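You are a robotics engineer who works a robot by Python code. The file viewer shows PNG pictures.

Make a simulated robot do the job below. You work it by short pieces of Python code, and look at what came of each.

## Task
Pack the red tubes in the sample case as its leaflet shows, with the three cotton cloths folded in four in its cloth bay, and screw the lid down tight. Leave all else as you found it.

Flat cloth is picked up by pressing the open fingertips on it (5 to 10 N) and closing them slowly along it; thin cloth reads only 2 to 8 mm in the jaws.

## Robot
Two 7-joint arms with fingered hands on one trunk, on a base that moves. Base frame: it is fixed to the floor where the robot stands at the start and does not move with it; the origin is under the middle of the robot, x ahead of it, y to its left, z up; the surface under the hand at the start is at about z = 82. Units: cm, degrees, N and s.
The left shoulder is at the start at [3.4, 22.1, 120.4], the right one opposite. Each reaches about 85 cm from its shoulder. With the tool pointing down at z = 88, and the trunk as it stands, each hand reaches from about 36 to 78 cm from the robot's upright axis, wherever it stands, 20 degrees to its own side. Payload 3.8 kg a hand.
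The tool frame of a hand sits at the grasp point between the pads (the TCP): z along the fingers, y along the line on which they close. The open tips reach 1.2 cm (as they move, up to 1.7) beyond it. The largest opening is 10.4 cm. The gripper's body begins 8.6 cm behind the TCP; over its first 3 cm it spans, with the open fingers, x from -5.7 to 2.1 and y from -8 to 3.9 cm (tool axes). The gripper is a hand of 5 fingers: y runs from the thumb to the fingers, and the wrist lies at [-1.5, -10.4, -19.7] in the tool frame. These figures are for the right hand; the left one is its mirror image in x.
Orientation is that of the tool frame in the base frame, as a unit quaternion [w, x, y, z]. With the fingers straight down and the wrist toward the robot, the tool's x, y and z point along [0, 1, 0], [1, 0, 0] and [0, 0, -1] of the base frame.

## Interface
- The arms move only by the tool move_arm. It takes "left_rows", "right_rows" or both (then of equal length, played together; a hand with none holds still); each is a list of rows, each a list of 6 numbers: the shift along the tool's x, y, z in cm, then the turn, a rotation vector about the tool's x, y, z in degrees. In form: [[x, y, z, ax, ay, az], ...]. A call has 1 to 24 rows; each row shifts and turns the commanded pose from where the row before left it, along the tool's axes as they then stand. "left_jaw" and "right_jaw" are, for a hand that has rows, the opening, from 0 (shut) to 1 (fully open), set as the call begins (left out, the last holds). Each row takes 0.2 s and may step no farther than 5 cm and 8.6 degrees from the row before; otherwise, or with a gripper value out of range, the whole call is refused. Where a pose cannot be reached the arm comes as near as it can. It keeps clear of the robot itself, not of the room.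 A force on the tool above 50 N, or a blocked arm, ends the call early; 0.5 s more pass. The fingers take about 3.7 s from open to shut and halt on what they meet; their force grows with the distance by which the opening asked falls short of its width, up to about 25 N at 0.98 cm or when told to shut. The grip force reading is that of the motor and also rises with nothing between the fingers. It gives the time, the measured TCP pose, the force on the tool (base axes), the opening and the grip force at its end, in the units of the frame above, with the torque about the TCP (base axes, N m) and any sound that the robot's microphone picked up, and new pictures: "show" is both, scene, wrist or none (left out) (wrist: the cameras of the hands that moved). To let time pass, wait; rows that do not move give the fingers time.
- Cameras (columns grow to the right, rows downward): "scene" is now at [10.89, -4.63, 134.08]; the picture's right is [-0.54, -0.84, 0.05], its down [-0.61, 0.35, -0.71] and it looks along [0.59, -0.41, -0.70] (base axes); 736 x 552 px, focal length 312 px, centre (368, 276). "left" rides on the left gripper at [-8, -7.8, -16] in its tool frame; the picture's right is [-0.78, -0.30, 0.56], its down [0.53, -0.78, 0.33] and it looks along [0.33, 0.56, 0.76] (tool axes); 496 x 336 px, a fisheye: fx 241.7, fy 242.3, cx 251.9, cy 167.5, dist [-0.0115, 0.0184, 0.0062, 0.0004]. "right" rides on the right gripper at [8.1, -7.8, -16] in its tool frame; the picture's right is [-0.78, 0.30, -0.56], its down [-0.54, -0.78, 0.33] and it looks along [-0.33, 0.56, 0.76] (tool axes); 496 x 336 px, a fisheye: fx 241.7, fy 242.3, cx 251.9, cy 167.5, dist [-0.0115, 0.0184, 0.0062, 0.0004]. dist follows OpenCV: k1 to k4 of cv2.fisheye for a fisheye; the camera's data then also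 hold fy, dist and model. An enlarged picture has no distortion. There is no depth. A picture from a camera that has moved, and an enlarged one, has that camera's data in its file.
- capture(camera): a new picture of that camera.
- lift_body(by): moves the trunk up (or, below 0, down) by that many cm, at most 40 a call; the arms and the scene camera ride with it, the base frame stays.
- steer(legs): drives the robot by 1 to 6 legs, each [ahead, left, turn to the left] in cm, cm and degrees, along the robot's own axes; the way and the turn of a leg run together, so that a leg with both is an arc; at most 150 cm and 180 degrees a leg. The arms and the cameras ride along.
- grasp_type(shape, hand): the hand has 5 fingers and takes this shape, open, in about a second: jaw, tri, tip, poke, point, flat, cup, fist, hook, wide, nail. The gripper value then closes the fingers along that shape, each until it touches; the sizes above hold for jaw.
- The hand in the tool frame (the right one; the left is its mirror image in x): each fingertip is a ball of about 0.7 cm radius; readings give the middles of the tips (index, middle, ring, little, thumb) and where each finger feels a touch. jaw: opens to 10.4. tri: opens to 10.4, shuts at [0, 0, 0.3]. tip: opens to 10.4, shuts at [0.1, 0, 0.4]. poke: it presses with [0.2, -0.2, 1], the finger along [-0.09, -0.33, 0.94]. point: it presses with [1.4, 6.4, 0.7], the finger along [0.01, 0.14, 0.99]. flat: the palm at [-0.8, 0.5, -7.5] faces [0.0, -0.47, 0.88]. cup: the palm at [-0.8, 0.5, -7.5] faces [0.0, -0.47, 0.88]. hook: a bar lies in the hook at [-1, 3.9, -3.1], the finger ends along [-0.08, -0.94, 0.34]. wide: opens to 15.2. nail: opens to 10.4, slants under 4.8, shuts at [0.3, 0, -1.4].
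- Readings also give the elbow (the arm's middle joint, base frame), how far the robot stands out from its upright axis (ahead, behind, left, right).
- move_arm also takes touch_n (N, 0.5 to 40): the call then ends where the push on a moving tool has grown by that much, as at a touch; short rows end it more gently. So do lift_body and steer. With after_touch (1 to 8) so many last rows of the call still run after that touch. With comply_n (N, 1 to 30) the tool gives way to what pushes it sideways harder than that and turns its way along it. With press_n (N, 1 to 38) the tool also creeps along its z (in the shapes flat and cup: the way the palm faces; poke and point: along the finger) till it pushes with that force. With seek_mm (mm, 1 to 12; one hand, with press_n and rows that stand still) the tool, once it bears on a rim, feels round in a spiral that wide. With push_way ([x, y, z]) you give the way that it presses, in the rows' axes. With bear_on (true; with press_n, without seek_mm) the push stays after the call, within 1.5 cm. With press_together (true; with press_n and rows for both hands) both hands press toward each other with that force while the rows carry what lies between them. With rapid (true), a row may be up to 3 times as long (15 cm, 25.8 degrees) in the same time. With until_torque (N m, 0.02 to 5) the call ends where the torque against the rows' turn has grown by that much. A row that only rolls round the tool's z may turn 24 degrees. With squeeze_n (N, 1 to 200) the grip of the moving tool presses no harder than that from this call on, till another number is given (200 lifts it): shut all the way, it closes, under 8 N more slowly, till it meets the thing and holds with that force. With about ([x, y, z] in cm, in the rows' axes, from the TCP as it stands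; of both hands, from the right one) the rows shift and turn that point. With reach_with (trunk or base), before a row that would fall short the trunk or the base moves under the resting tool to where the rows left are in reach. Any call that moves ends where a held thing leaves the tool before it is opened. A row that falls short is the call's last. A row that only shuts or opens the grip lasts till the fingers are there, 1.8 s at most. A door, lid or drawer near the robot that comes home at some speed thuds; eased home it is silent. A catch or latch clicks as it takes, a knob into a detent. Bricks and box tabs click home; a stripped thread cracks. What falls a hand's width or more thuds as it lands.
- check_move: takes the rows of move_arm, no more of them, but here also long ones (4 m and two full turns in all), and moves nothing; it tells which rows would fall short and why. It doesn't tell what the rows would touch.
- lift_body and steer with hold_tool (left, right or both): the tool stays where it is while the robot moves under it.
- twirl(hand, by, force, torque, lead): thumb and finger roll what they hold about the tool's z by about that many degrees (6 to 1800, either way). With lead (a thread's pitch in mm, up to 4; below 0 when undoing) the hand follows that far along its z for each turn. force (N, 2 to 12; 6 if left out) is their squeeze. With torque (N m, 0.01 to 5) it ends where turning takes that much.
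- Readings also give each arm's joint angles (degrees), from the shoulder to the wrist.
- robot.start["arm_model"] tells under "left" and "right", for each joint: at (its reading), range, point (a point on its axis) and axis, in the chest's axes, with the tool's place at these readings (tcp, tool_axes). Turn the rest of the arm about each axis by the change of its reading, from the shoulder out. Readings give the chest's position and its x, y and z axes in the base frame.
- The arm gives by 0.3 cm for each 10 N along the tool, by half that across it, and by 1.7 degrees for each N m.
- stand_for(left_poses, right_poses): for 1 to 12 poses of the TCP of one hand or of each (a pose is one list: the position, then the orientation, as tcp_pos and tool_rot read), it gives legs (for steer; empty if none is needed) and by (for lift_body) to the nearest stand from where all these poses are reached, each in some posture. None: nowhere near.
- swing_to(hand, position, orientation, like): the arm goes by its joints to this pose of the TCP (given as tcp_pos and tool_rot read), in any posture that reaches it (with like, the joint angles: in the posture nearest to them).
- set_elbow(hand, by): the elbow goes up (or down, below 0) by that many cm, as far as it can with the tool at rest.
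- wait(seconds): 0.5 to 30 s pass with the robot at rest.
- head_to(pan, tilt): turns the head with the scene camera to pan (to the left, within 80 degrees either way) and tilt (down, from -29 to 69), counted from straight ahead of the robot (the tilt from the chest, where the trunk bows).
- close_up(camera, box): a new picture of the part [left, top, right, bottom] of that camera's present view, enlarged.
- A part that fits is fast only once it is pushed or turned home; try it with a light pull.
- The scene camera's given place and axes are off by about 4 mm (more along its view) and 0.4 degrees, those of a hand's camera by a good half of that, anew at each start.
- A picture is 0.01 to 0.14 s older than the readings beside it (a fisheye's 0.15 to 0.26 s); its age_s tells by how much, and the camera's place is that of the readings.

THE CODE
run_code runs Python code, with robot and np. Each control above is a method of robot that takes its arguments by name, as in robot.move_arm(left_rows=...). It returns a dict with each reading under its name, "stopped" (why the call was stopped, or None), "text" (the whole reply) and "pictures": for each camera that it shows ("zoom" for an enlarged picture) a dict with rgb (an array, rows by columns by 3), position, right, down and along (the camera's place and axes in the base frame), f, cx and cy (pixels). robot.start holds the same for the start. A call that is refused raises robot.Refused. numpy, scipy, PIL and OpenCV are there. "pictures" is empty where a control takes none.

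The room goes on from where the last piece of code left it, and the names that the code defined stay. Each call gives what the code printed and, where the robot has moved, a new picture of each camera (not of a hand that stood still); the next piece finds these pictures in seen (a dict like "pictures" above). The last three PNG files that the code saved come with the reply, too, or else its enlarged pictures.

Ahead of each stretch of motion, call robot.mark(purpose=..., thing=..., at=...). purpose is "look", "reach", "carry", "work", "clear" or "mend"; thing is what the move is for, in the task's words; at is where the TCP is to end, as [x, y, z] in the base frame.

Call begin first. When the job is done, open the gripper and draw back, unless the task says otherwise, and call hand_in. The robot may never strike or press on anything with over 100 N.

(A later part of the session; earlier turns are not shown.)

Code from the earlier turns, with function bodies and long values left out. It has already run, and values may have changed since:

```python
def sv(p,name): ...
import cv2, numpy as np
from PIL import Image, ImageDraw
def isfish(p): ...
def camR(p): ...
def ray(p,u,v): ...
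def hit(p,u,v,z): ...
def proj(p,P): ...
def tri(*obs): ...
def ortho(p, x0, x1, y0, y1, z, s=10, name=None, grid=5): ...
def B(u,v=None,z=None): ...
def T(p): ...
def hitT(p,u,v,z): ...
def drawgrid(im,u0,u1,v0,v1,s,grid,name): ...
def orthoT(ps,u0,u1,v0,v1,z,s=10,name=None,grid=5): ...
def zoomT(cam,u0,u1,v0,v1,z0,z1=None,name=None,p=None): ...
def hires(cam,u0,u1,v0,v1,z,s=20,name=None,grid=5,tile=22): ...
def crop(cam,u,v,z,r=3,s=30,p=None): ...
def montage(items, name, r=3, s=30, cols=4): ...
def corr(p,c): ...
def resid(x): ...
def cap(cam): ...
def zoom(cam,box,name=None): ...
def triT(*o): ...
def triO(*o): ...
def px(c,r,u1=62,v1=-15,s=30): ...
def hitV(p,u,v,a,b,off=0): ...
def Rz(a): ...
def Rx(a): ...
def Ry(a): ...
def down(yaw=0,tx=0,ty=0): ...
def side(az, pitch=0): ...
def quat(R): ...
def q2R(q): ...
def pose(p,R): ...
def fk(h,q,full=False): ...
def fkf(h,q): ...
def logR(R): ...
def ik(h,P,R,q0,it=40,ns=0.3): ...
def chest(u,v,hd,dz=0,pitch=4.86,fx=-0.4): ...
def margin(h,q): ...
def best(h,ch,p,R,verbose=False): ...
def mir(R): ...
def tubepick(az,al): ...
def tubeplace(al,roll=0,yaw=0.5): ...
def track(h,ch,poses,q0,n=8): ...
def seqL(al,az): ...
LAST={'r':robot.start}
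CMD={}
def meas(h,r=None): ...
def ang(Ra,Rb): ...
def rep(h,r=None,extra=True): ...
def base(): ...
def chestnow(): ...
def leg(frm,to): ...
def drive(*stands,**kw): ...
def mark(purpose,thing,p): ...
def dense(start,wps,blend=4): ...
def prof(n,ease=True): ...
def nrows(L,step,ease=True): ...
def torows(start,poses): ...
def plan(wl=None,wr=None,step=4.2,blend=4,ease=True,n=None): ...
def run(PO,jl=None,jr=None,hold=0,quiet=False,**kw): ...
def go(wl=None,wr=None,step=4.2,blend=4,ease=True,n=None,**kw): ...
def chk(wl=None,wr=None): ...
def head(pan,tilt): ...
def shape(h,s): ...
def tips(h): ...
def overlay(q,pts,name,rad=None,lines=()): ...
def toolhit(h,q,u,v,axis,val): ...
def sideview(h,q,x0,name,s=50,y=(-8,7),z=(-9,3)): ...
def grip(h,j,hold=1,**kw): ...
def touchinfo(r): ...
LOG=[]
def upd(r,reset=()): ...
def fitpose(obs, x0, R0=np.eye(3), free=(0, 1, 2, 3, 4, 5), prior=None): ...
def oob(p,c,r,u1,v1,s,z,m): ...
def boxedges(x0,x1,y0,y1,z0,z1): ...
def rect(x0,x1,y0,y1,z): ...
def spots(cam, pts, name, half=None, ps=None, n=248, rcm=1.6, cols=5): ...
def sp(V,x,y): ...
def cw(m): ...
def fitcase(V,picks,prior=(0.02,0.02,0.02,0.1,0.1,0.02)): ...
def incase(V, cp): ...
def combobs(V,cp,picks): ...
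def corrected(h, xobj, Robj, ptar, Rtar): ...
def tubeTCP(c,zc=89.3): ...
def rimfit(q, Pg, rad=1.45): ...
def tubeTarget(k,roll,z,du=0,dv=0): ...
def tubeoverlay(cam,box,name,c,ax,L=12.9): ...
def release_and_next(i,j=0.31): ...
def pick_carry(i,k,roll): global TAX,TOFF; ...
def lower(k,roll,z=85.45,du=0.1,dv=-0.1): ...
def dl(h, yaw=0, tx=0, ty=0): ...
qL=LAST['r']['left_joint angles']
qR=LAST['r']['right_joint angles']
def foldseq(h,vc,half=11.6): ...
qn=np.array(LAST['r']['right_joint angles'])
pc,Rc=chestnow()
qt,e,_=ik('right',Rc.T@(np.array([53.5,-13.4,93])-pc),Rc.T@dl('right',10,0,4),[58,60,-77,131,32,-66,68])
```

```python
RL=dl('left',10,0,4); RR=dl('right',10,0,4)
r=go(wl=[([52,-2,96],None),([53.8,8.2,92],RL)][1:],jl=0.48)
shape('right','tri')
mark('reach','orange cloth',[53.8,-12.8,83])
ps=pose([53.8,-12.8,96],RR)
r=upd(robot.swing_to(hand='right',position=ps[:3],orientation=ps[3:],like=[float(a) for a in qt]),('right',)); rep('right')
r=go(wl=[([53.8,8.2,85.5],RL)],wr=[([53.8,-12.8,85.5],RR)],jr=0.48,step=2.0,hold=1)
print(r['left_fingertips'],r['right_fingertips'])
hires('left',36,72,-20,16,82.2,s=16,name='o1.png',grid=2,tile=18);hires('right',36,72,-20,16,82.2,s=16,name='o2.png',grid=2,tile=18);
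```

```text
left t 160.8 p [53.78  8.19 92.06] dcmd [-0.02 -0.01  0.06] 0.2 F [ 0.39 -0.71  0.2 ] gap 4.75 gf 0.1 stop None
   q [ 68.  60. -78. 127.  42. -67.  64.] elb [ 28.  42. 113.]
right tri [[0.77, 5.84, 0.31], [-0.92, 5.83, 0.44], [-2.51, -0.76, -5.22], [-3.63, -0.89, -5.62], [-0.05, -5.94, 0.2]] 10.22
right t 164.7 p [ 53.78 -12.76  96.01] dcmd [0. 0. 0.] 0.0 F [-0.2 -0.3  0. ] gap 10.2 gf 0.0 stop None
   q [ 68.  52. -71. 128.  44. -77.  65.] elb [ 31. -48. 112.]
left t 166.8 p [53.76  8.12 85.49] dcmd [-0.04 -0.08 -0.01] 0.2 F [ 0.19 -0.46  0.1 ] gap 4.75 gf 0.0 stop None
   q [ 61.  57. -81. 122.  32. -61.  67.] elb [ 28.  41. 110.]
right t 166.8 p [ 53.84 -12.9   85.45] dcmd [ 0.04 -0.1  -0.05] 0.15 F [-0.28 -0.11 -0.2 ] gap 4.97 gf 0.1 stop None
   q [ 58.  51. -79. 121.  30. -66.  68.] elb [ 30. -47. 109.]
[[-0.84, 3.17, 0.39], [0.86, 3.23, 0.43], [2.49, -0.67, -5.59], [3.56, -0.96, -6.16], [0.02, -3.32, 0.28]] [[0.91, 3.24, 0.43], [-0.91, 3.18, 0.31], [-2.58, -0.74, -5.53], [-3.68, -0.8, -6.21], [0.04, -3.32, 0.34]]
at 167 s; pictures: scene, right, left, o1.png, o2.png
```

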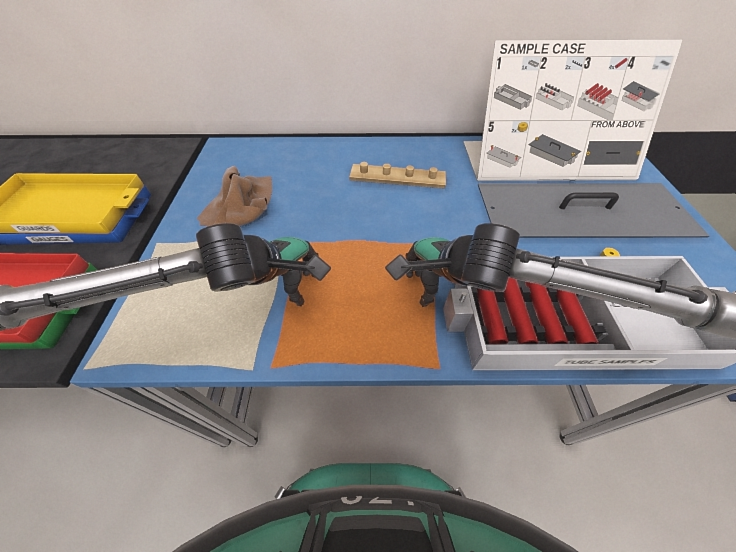

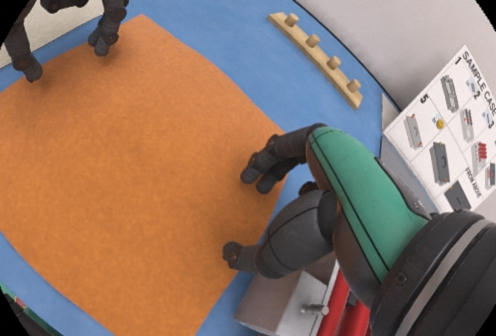

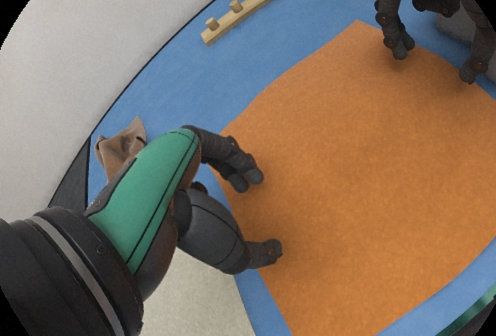

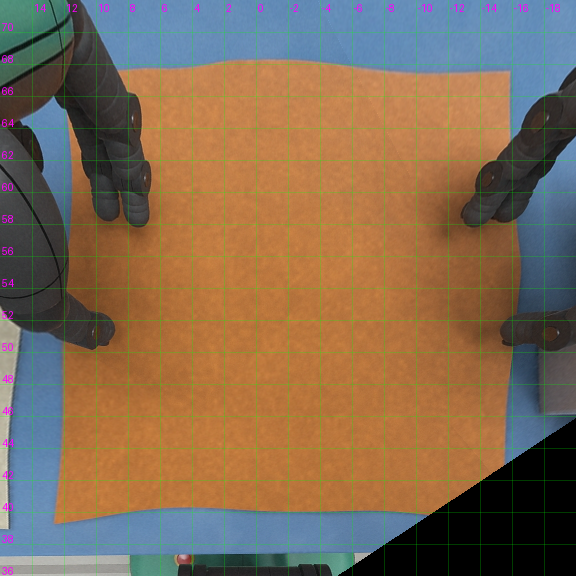

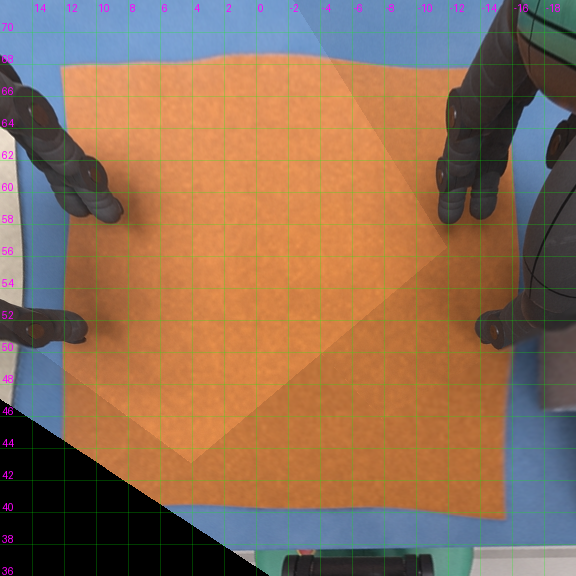

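```python
def both(): 
    for h in ('left','right'): print(h,LAST['r'][h+'_fingertips'][0:2],LAST['r'][h+'_fingertips'][4],LAST['r'].get(h+'_touch'))
def still(hs,n,**kw): return run({h:[CMD[h]]*n for h in hs},**kw)
HB=('left','right')
r=go(wl=[([53.8,8.25,83.6],RL)],wr=[([53.75,-12.7,83.6],RR)],step=1.0,ease=False)
mark('work','orange cloth',[53.8,8.2,83])
r=still(HB,5,press_n=6); print([l for l in r['text'].split('\n') if 'press' in l or 'mean' in l]); both()
r=still(HB,10,jl=0,jr=0,press_n=6,squeeze_n=14); print([l for l in r['text'].split('\n') if 'press' in l or 'mean' in l]); both()
zoom('left',[200,120,330,290],'z1.png'); zoom('right',[170,120,300,290],'z2.png'); zoomT('scene',39,68,-17,13,82,86,name='z3.png');
```

```text
left t 168.1 p [53.81  8.24 83.57] dcmd [ 0.01 -0.01 -0.03] 0.2 F [ 0.17 -0.15 -0.1 ] gap 4.75 gf 0.0 stop None
   q [ 61.  57. -84. 120.  30. -58.  68.] elb [ 28.  41. 110.]
right t 168.1 p [ 53.73 -12.78  83.54] dcmd [-0.02 -0.08 -0.06] 0.15 F [-0.32 -0.02  0.1 ] gap 4.97 gf 0.0 stop None
   q [ 56.  50. -80. 119.  27. -64.  69.] elb [ 30. -47. 108.]
left t 169.6 p [53.82  8.12 83.19] dcmd [0. 0. 0.] 0.0 F [ 0.32 -1.06  6.5 ] gap 4.95 gf 0.0 stop None
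   q [ 60.  56. -84. 120.  29. -58.  68.] elb [ 28.  41. 110.]
right t 169.6 p [ 53.76 -12.69  83.11] dcmd [0. 0. 0.] 0.0 F [0.  0.  5.5] gap 5.0 gf 0.0 stop None
   q [ 56.  50. -80. 118.  26. -64.  69.] elb [ 30. -47. 107.]
['left_mean force: [0.04, -0.4, 4.38]', 'right_mean force: [-0.08, -0.51, 3.96]']
left [[-0.84, 3.17, 0.39], [0.86, 3.21, 0.4]] [-0.03, -3.38, 0.29] [[-1.28, 3.52, -0.65], None, None, None, None]
right [[0.91, 3.24, 0.43], [-0.95, 3.24, 0.23]] [0.04, -3.32, 0.34] None
left t 174.4 p [53.69  8.12 83.33] dcmd [0. 0. 0.] 0.0 F [-0.58 -0.98  6.3 ] gap 0.0 gf 13.8 stop None
   q [ 60.  56. -84. 120.  29. -58.  68.] elb [ 28.  41. 110.]
right t 174.4 p [ 53.72 -12.68  83.09] dcmd [0. 0. 0.] 0.0 F [ 0.15 -0.37  5.7 ] gap 0.0 gf 14.0 stop None
   q [ 56.  50. -80. 118.  26. -64.  69.] elb [ 30. -47. 107.]
['left_mean force: [-1.04, -0.6, 6.44]', 'right_mean force: [-0.31, 0.1, 6.02]']
left [[-0.84, 0.02, 0.41], [1.03, 0.14, 0.3]] [-0.02, -1.04, 0.3] [[-1.28, 3.52, -0.65], None, None, None, None]
right [[0.85, -0.14, 0.3], [-0.76, 0.13, 0.3]] [0.19, -1.38, 0.27] None
at 174 s; pictures: scene, right, left, z1.png, z2.png, z3.png
```

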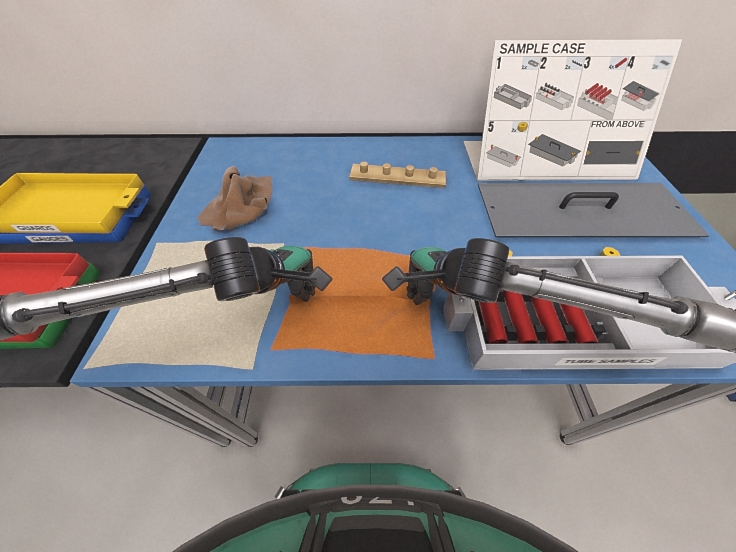

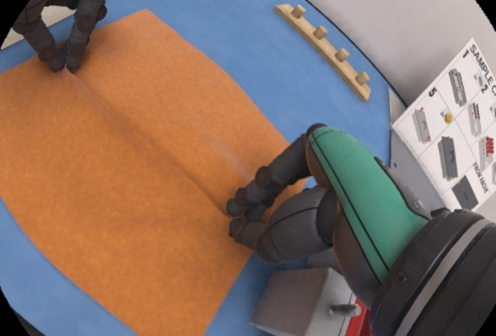

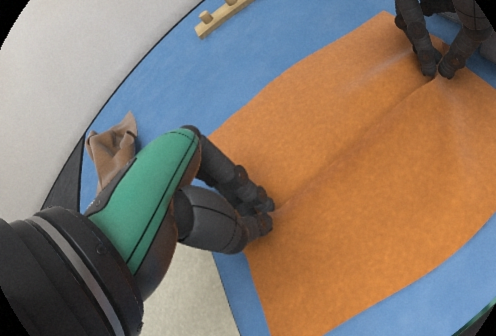

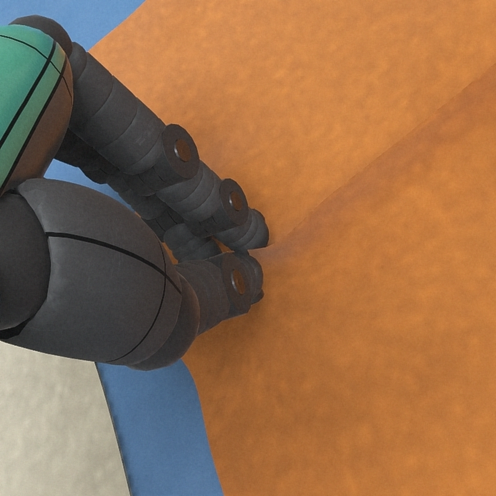

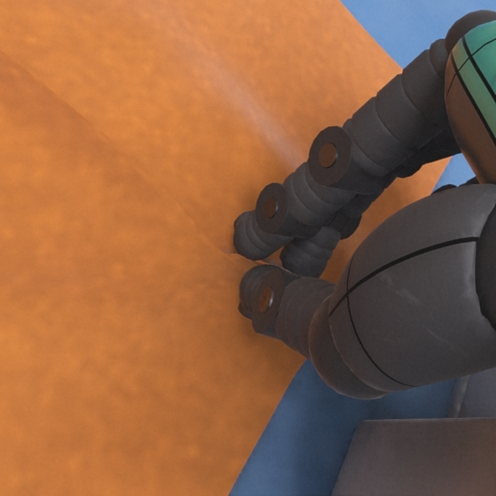

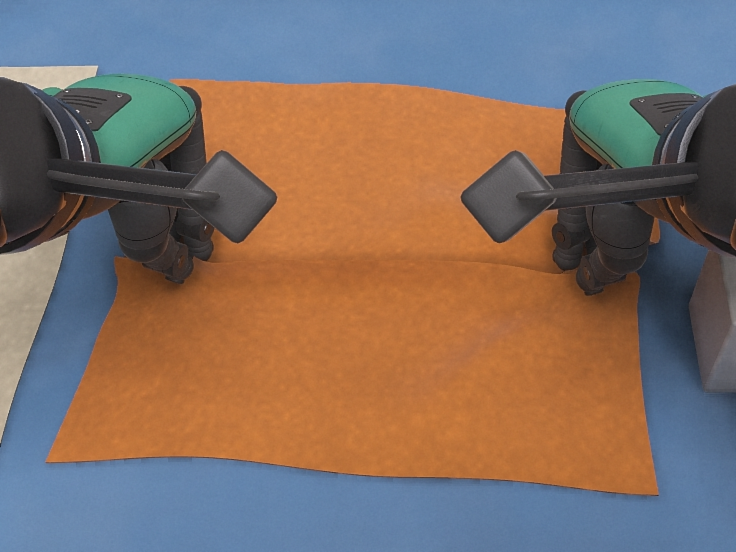

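```python
def upd(r,reset=()):
    d={k:v for k,v in r.items() if k!='pictures'}; LOG.append(d)
    old={k:v for k,v in LAST['r'].items() if 'touch' not in k and 'mean' not in k}; old.update(d); LAST['r']=old
    for h in reset: CMD[h]=meas(h)
    return r
pl=CMD['left'][0]; pr=CMD['right'][0]
r=go(wl=[([pl[0],pl[1],88],RL)],wr=[([pr[0],pr[1],88],RR)],step=1.5); both()
zoom('left',[200,60,496,336],'z1.png'); zoom('right',[0,60,296,336],'z2.png'); zoomT('scene',39,68,-17,13,82,88,name='z3.png');
```

```text
left t 175.9 p [53.81  8.17 87.7 ] dcmd [ 0.11  0.04 -0.3 ] 0.39 F [ 0.15 -0.91  0.2 ] gap 0.0 gf 14.0 stop None
   q [ 64.  58. -81. 124.  36. -63.  66.] elb [ 28.  41. 112.]
right t 175.9 p [ 53.74 -12.7   87.65] dcmd [ 0.02 -0.02 -0.35] 0.48 F [-0.13  0.59 -0.3 ] gap 0.0 gf 14.4 stop None
   q [ 59.  51. -76. 123.  32. -69.  67.] elb [ 30. -47. 109.]
left [[-0.84, 0.02, 0.41], [1.03, 0.14, 0.3]] [-0.02, -1.04, 0.3] None
right [[0.85, -0.14, 0.3], [-0.76, 0.13, 0.3]] [0.08, -1.47, 0.27] None
at 176 s; pictures: scene, right, left, z1.png, z2.png, z3.png
```

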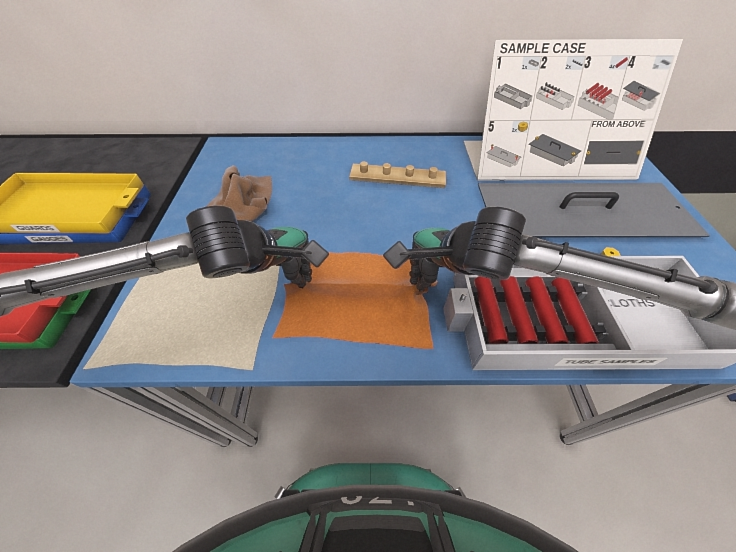

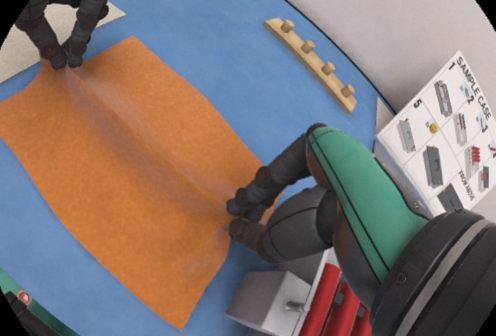

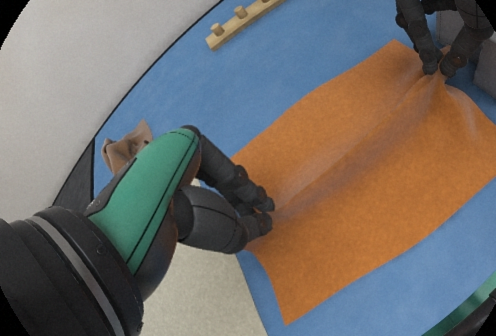

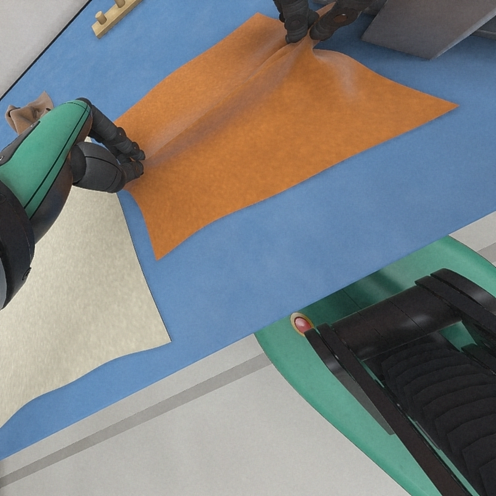

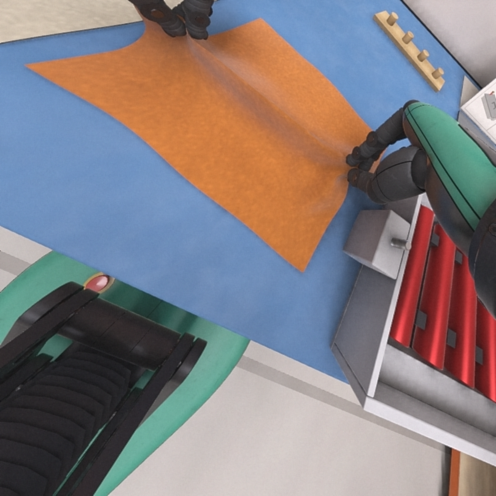

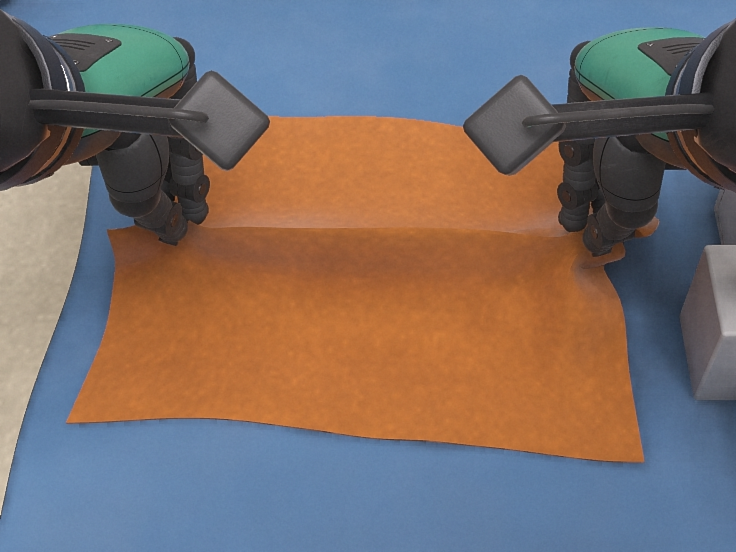

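```python
hires('scene',40,68,-20,16,82.1,s=16,name='o1.png',grid=2,tile=18)
r=go(wl=[([52.5,pl[1]+0.2,98.5],RL)],wr=[([52.5,pr[1]-0.2,98.5],RR)],step=2.2,hold=2); both()
zoom('left',[200,20,496,336],'z1.png'); zoom('right',[0,20,296,336],'z2.png');
```

```text
left t 177.8 p [52.62  8.34 98.24] dcmd [ 0.12  0.02 -0.26] 0.39 F [ 0.22 -1.1  -0.2 ] gap 0.0 gf 14.1 stop None
   q [ 75.  61. -74. 132.  52. -73.  63.] elb [ 28.  42. 115.]
right t 177.8 p [ 52.58 -12.89  98.09] dcmd [ 0.08 -0.01 -0.41] 0.47 F [ 0.24  0.74 -0.4 ] gap 0.0 gf 14.4 stop None
   q [ 69.  53. -68. 130.  47. -81.  65.] elb [ 31. -48. 113.]
left [[-0.84, 0.02, 0.41], [1.03, 0.14, 0.3]] [-0.02, -1.04, 0.3] None
right [[0.85, -0.14, 0.3], [-0.93, 0.07, 0.3]] [0.18, -1.17, 0.22] None
at 178 s; pictures: scene, right, left, o1.png, z1.png, z2.png
```

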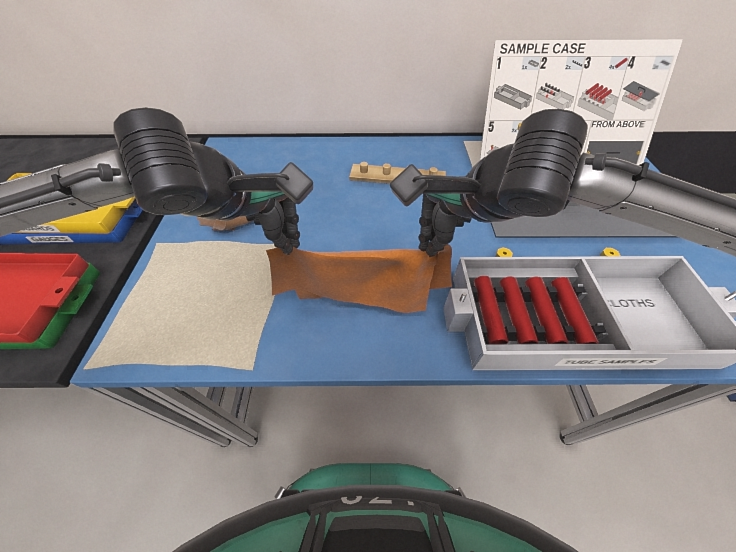

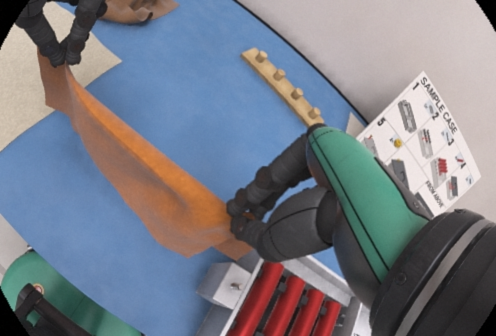

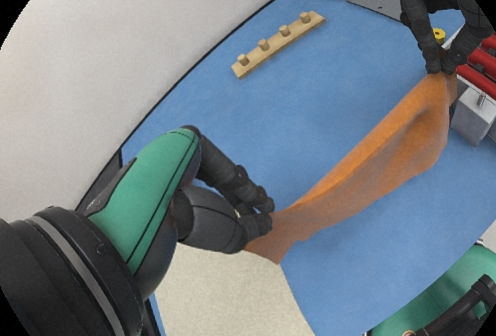

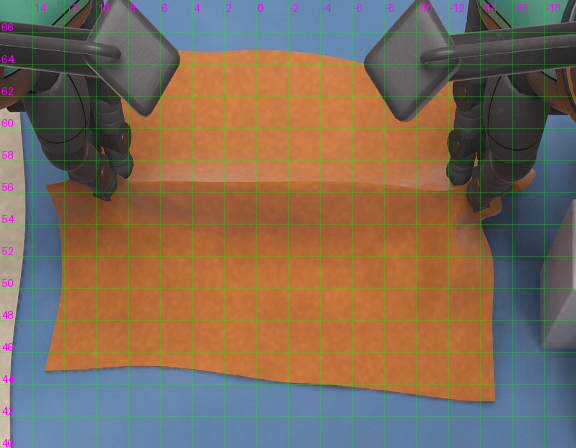

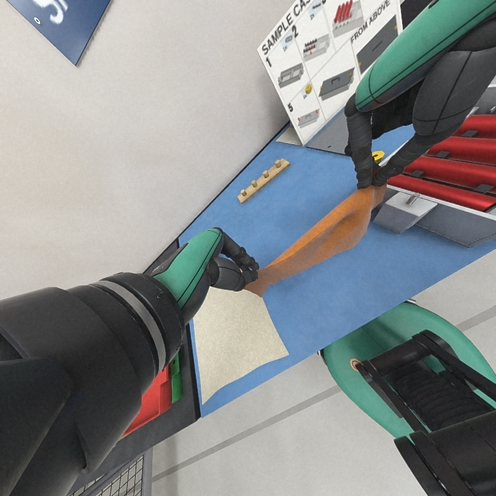

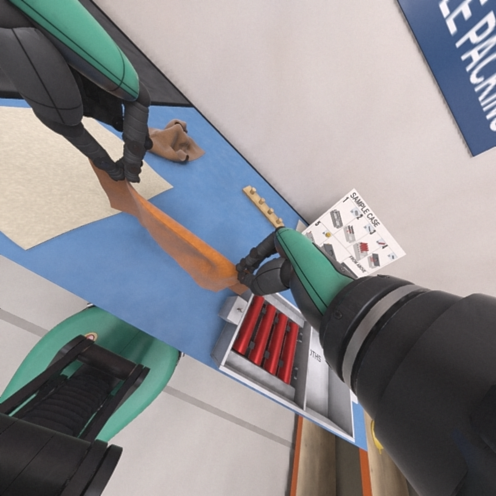

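```python
def frontview(q,u,v0,v1,z0,z1,s,name):
    Y=v1-(np.arange(int((v1-v0)*s))+.5)/s; Z=z1-(np.arange(int((z1-z0)*s))+.5)/s
    P=np.stack([np.full((len(Z),len(Y)),u),np.repeat(Y[None],len(Z),0),np.repeat(Z[:,None],len(Y),1)],-1)
    uv=proj(q,B(P)).astype(np.float32)-.5; im=cv2.remap(q['rgb'],uv[...,0],uv[...,1],cv2.INTER_CUBIC)
    drawgrid(im,z0,z1,v0,v1,s,2,name)
q=zoomT('scene',48,57,-19,15,81,99,name='z1.png'); frontview(q,52.2,-20,16,78,100,24,'o1.png')
zoom('left',[330,50,480,200],'z2.png');
```

```text
at 179 s; pictures: z1.png, o1.png, z2.png
```

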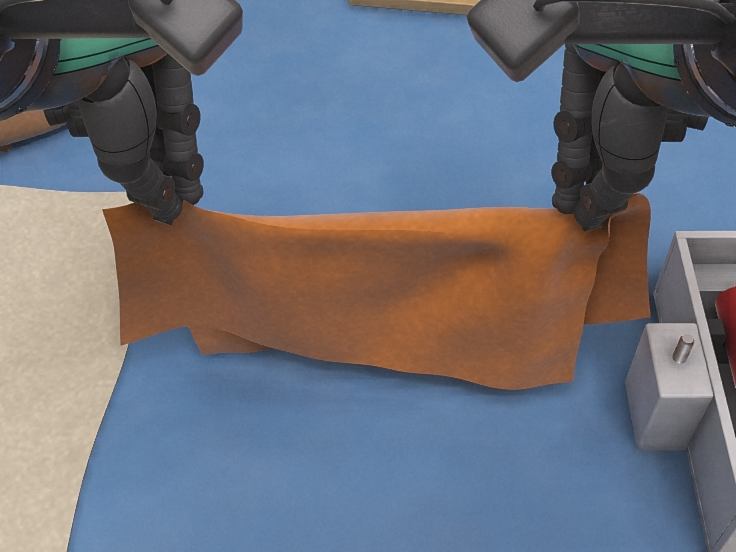

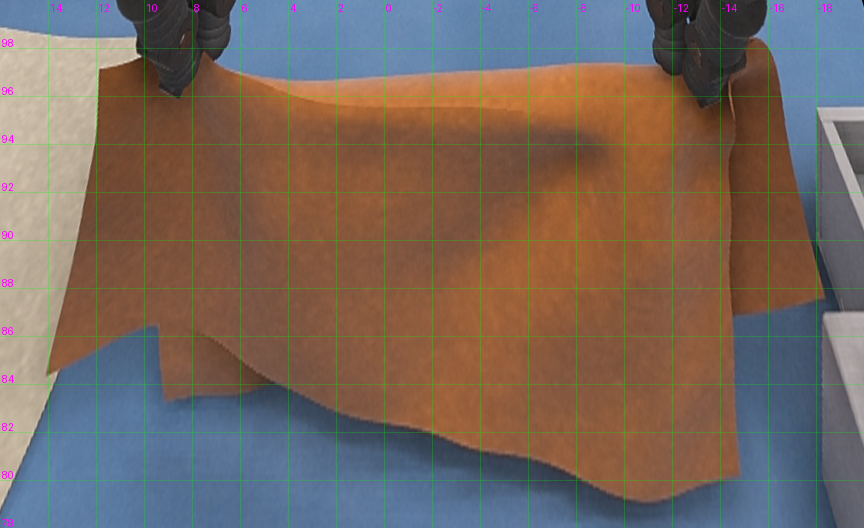

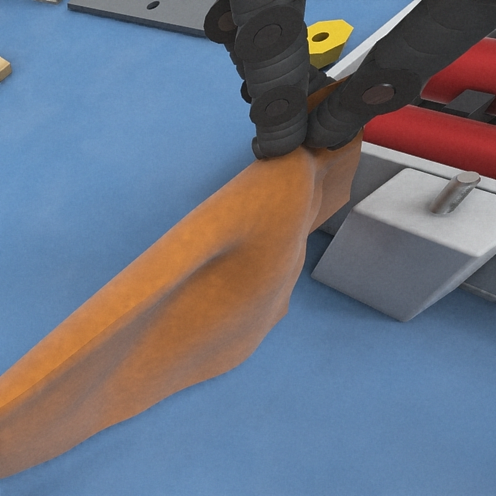

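```python
QS_=zoomT('scene',48,57,-19,15,81,99)
A1=zoom('left',[360,50,470,190],'z1.png'); A2=zoom('right',[20,40,130,170],'z2.png'); A3=zoom('right',[140,180,280,300],'z3.png'); A4=zoom('left',[230,190,330,290])
for n,uv in [('nearL',(121,345)),('farL',(202,355)),('nearR',(572,381)),('farR',(649,318))]:
    print(n,[hitT(QS_,*uv,z).round(1) for z in (82.3,84,86)])
    for q,nm in ((A1,'z1.png'),(A2,'z2.png'),(A3,'z3.png')):
        I=Image.open(nm); d=ImageDraw.Draw(I)
        for z in (82,83,84,85,86,87):
            x,y=proj(q,hit(QS_,*uv,z)); d.ellipse([x-2,y-2,x+2,y+2],outline=(0,255,0)); d.text((x+3,y-5),n[0]+n[-1]+str(z),fill=(0,255,0))
        I.save(nm)
```

```text
nearL [array([53.6, 14.8, 82.3]), array([52.5, 14.2, 84. ]), array([51.1, 13.5, 86. ])]
farL [array([52.8,  9.4, 82.3]), array([51.7,  9. , 84. ]), array([50.5,  8.4, 86. ])]
nearR [array([ 51. , -14.3,  82.3]), array([ 49.9, -14. ,  84. ]), array([ 48.7, -13.6,  86. ])]
farR [array([ 55.9, -20. ,  82.3]), array([ 54.7, -19.4,  84. ]), array([ 53.3, -18.8,  86. ])]
at 179 s; pictures: z1.png, z2.png, z3.png
```

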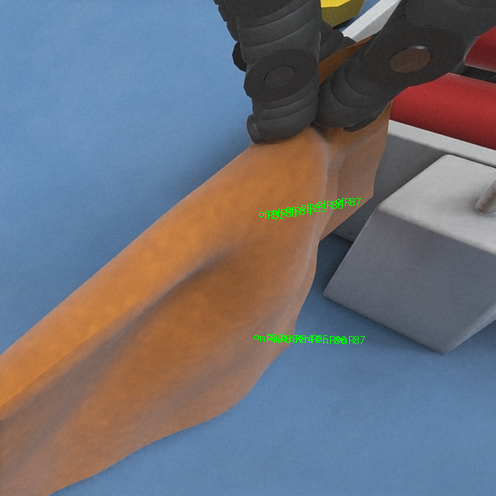

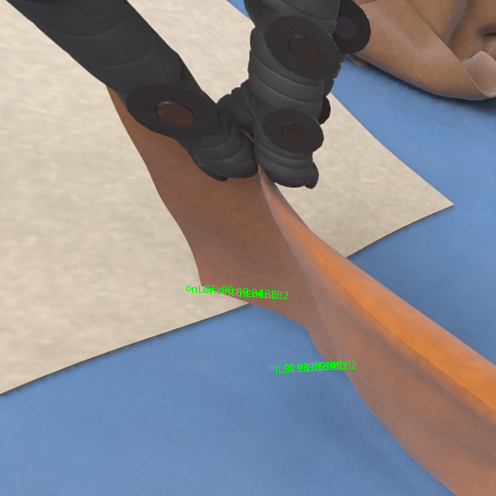

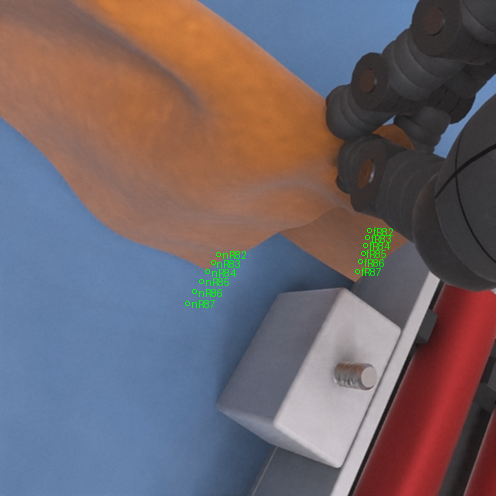

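```python
pl=CMD['left'][0]; pr=CMD['right'][0]
RL2=dl('left',10,10,4); RR2=dl('right',10,10,4)
mark('work','orange cloth',[67.5,pl[1],84.3])
r=go(wl=[([55,pl[1]+.3,96.5],RL),([67.5,pl[1]+.5,84.4],RL2)],wr=[([55,pr[1]+.3,96.5],RR),([67.5,pr[1]+.5,84.4],RR2)],step=1.8,blend=2,hold=1); both()
hires('scene',46,74,-22,18,82.3,s=22,name='o1.png',grid=2,tile=20);
```

```text
left t 182.2 p [67.52  8.89 84.08] dcmd [ 0.02  0.07 -0.32] 0.4 F [ 0.41 -1.56  0.7 ] gap 0.0 gf 14.8 stop None
   q [ 70.  36. -79.  80.  58. -59.  39.] elb [ 36.  33. 110.]
right t 182.2 p [ 67.49 -12.38  84.03] dcmd [-0.01 -0.   -0.37] 0.32 F [ 0.04  0.98 -0.2 ] gap 0.0 gf 14.2 stop None
   q [ 67.  30. -74.  79.  51. -63.  42.] elb [ 37. -38. 108.]
left [[-0.9, 0.27, 0.37], [1.03, 0.14, 0.3]] [0.01, -0.88, 0.29] None
right [[0.85, -0.14, 0.3], [-0.84, -0.01, 0.25]] [0.18, -1.17, 0.22] None
at 182 s; pictures: scene, right, left, o1.png
```

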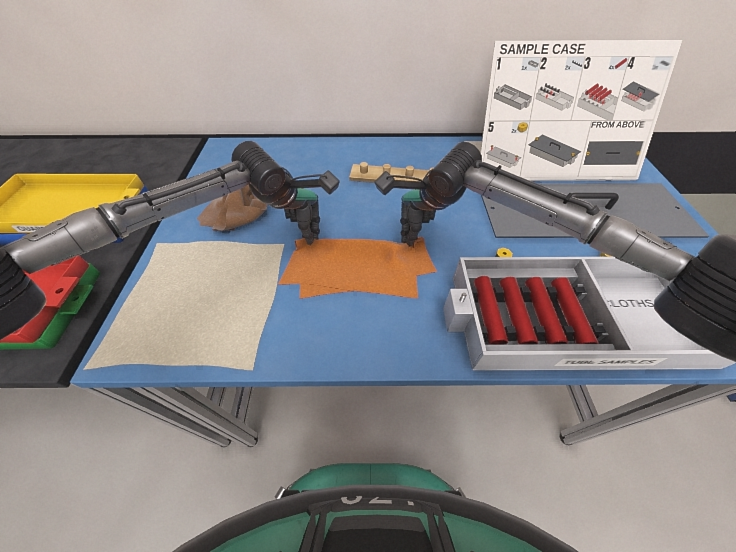

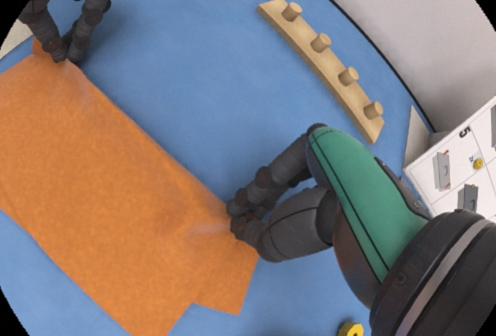

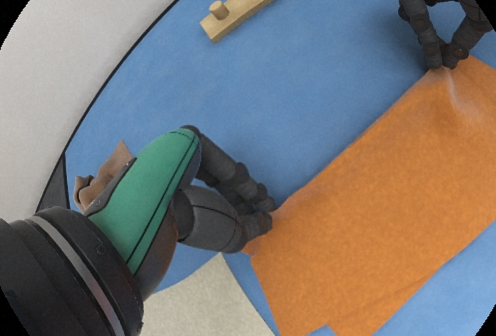

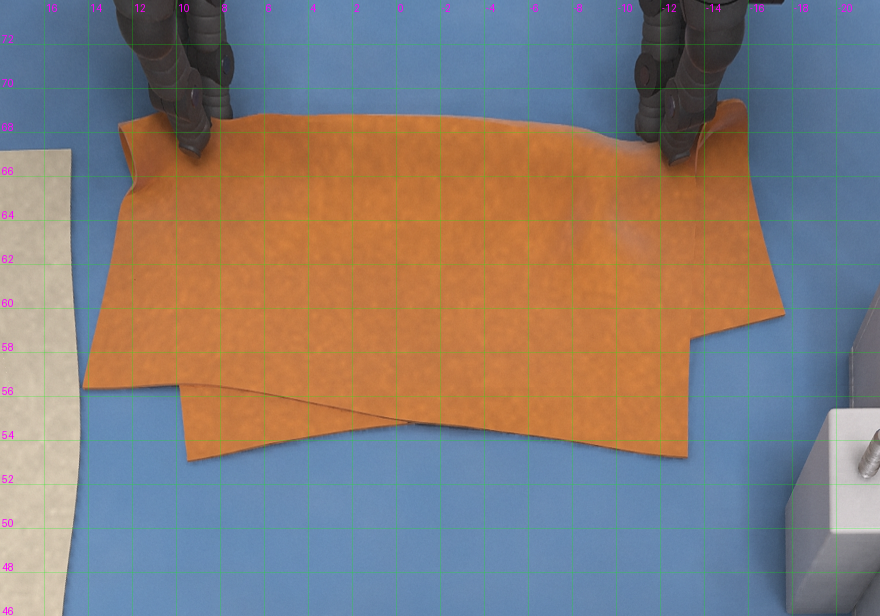

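```python
mark('mend','orange cloth',[58.9,12.1,83])
r=still(HB,1,jl=0.27,jr=0.27)
pl=CMD['left'][0]; pr=CMD['right'][0]
RL=dl('left',10,0,1); RR=dl('right',10,0,1)
r=go(wl=[(pl+[0,0,4],RL2),([58.9,12.1,87.5],RL)],wr=[(pr+[0,0,4],RR2),([55.8,-11.3,87.5],RR)],step=3.5,blend=2,hold=1)
hires('scene',46,74,-22,18,82.3,s=22,name='o1.png',grid=2,tile=20);
hires('left',46,74,-22,18,82.3,s=22,name='o2.png',grid=2,tile=14);
hires('right',46,74,-22,18,82.3,s=22,name='o3.png',grid=2,tile=14);
```

```text
left t 183.5 p [67.52  8.92 84.06] dcmd [ 0.02  0.1  -0.34] 0.4 F [ 0.19 -0.46  0.5 ] gap 3.0 gf 0.0 stop None
   q [ 70.  36. -79.  80.  58. -59.  39.] elb [ 36.  33. 110.]
right t 183.5 p [ 67.51 -12.42  84.02] dcmd [ 0.01 -0.04 -0.38] 0.32 F [-0.22  0.02 -0.4 ] gap 2.88 gf 0.1 stop None
   q [ 67.  30. -74.  79.  51. -63.  42.] elb [ 37. -38. 108.]
left t 185.3 p [58.91 12.13 87.19] dcmd [ 0.01  0.03 -0.31] 0.31 F [ 0.65 -0.28  0.  ] gap 3.0 gf 0.1 stop None
   q [ 66.  58. -80. 114.  41. -59.  56.] elb [ 29.  41. 112.]
right t 185.3 p [ 55.8  -11.35  87.14] dcmd [ 0.   -0.05 -0.36] 0.27 F [0.13 0.48 0.1 ] gap 2.88 gf 0.1 stop None
   q [ 62.  45. -78. 117.  31. -72.  66.] elb [ 32. -45. 109.]
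at 185 s; pictures: scene, right, left, o1.png, o2.png, o3.png
```

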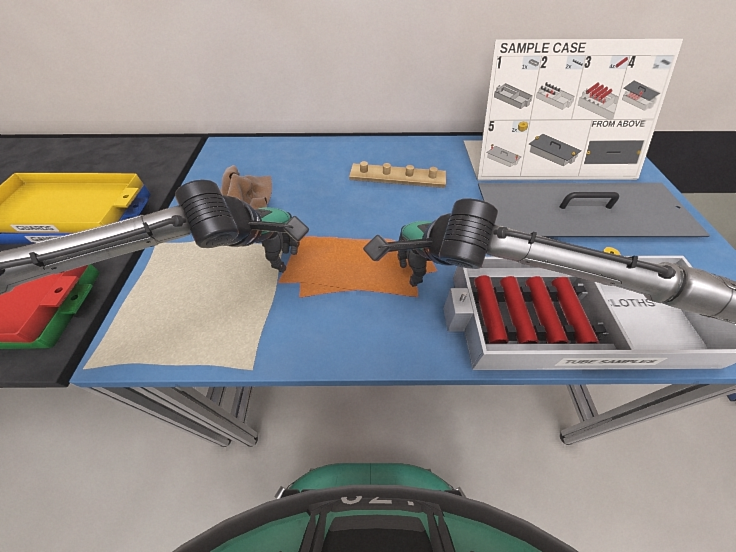

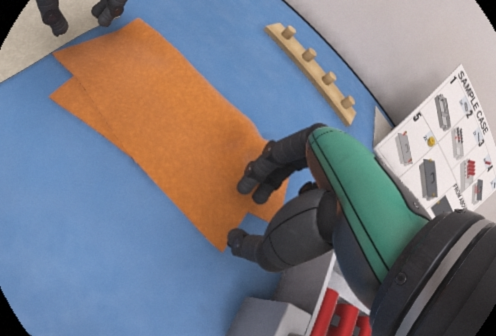

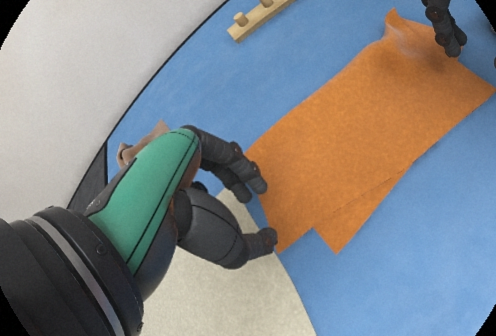

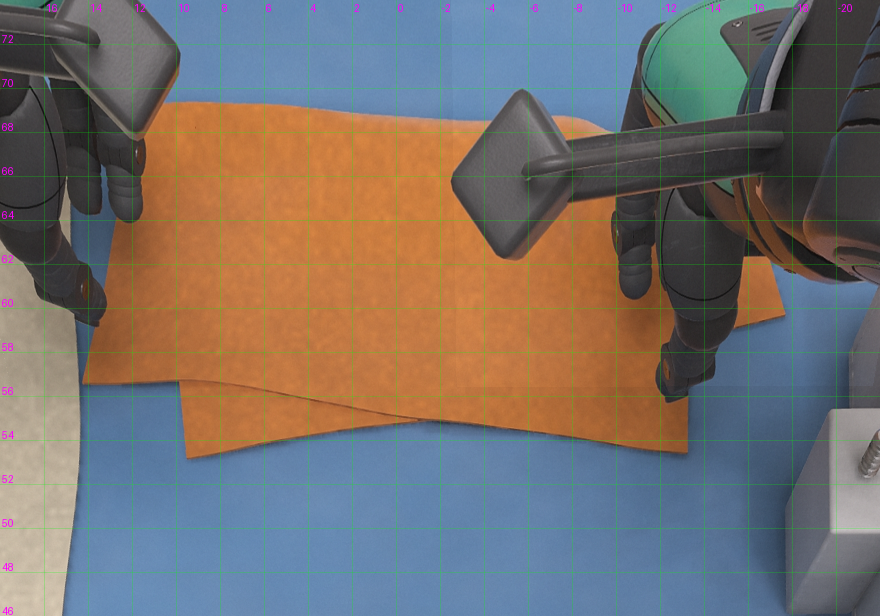

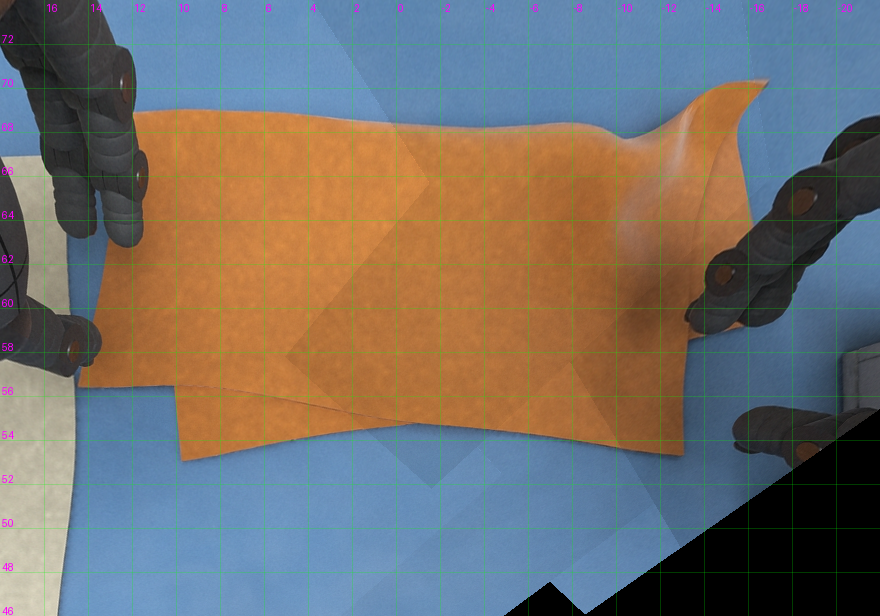

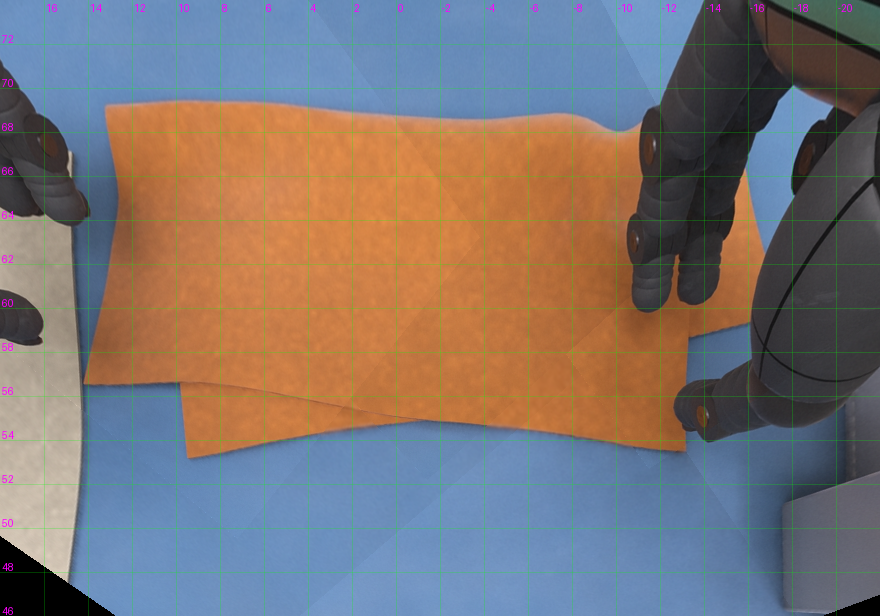

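```python
def sync(*hs):
    for h in hs: CMD[h]=meas(h)
def pinch(tg,press=6,sq=14,nclose=6,z=83.55,thing='cloth'):
    # tg: {hand:(u,v,R)}
    hs=list(tg); kw={('wl' if h=='left' else 'wr'):[([tg[h][0],tg[h][1],z],tg[h][2])] for h in hs}
    go(**kw,step=2.0,quiet=True)
    still(hs,4,press_n=press)
    r=still(hs,nclose,**{('jl' if h=='left' else 'jr'):0 for h in hs},press_n=press,squeeze_n=sq)
    for h in hs: print(h,r[h+'_fingertips'][:2],r[h+'_fingertips'][4])
    return r
sync(*HB)
r=pinch({'left':(58.9,12.2,RL),'right':(55.9,-11.2,RR)})
pl=CMD['left'][0]; pr=CMD['right'][0]
r=go(wl=[(pl+[1.0,-.3,3.5],RL)],wr=[(pr+[1.3,-.3,3.5],RR)],step=1.5,hold=1); both()
hires('scene',46,74,-22,18,82.3,s=22,name='o1.png',grid=2,tile=20);
zoom('left',[200,120,350,300],'z1.png'); zoom('right',[150,120,300,300],'z2.png');
```

```text
left t 187.9 p [59.11 12.19 83.15] dcmd [0. 0. 0.] 0.0 F [1.1  0.22 6.7 ] gap 2.95 gf 0.0 stop None
   q [ 62.  56. -81. 110.  35. -54.  58.] elb [ 28.  40. 110.]
right t 187.9 p [ 55.93 -11.19  83.13] dcmd [0. 0. 0.] 0.0 F [ 0.5  -0.45  5.7 ] gap 2.9 gf 0.0 stop None
   q [ 58.  44. -80. 113.  26. -67.  67.] elb [ 32. -44. 107.]
left t 191.2 p [59.   12.15 83.2 ] dcmd [0. 0. 0.] 0.0 F [ 1.37 -1.28  6.4 ] gap 0.0 gf 13.8 stop None
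   q [ 62.  56. -81. 110.  35. -54.  58.] elb [ 28.  40. 110.]
right t 191.2 p [ 55.89 -11.12  83.14] dcmd [0. 0. 0.] 0.0 F [-0.74  1.32  7.3 ] gap 0.0 gf 14.0 stop None
   q [ 58.  43. -80. 113.  26. -67.  67.] elb [ 32. -44. 107.]
left [[-0.91, 0.17, 0.46], [0.66, 0.26, 0.43]] [-0.18, -1.11, 0.35]
right [[0.89, 0.08, 0.38], [-0.68, 0.4, 0.43]] [0.21, -0.54, 0.3]
left t 192.9 p [60.02 11.92 86.29] dcmd [ 0.02  0.07 -0.41] 0.43 F [ 0.46 -0.35  0.2 ] gap 0.0 gf 13.9 stop None
   q [ 65.  55. -79. 110.  40. -58.  55.] elb [ 29.  40. 111.]
right t 192.9 p [ 57.23 -11.47  86.25] dcmd [ 0.04 -0.05 -0.39] 0.21 F [-0.41  0.48  0.  ] gap 0.0 gf 13.9 stop None
   q [ 61.  44. -77. 114.  31. -70.  64.] elb [ 32. -44. 108.]
left [[-0.84, -0.03, 0.34], [0.76, 0.06, 0.37]] [-0.17, -0.87, 0.33] None
right [[0.89, 0.08, 0.38], [-0.61, 0.33, 0.53]] [0.08, -0.56, 0.27] None
at 193 s; pictures: scene, right, left, o1.png, z1.png, z2.png
```

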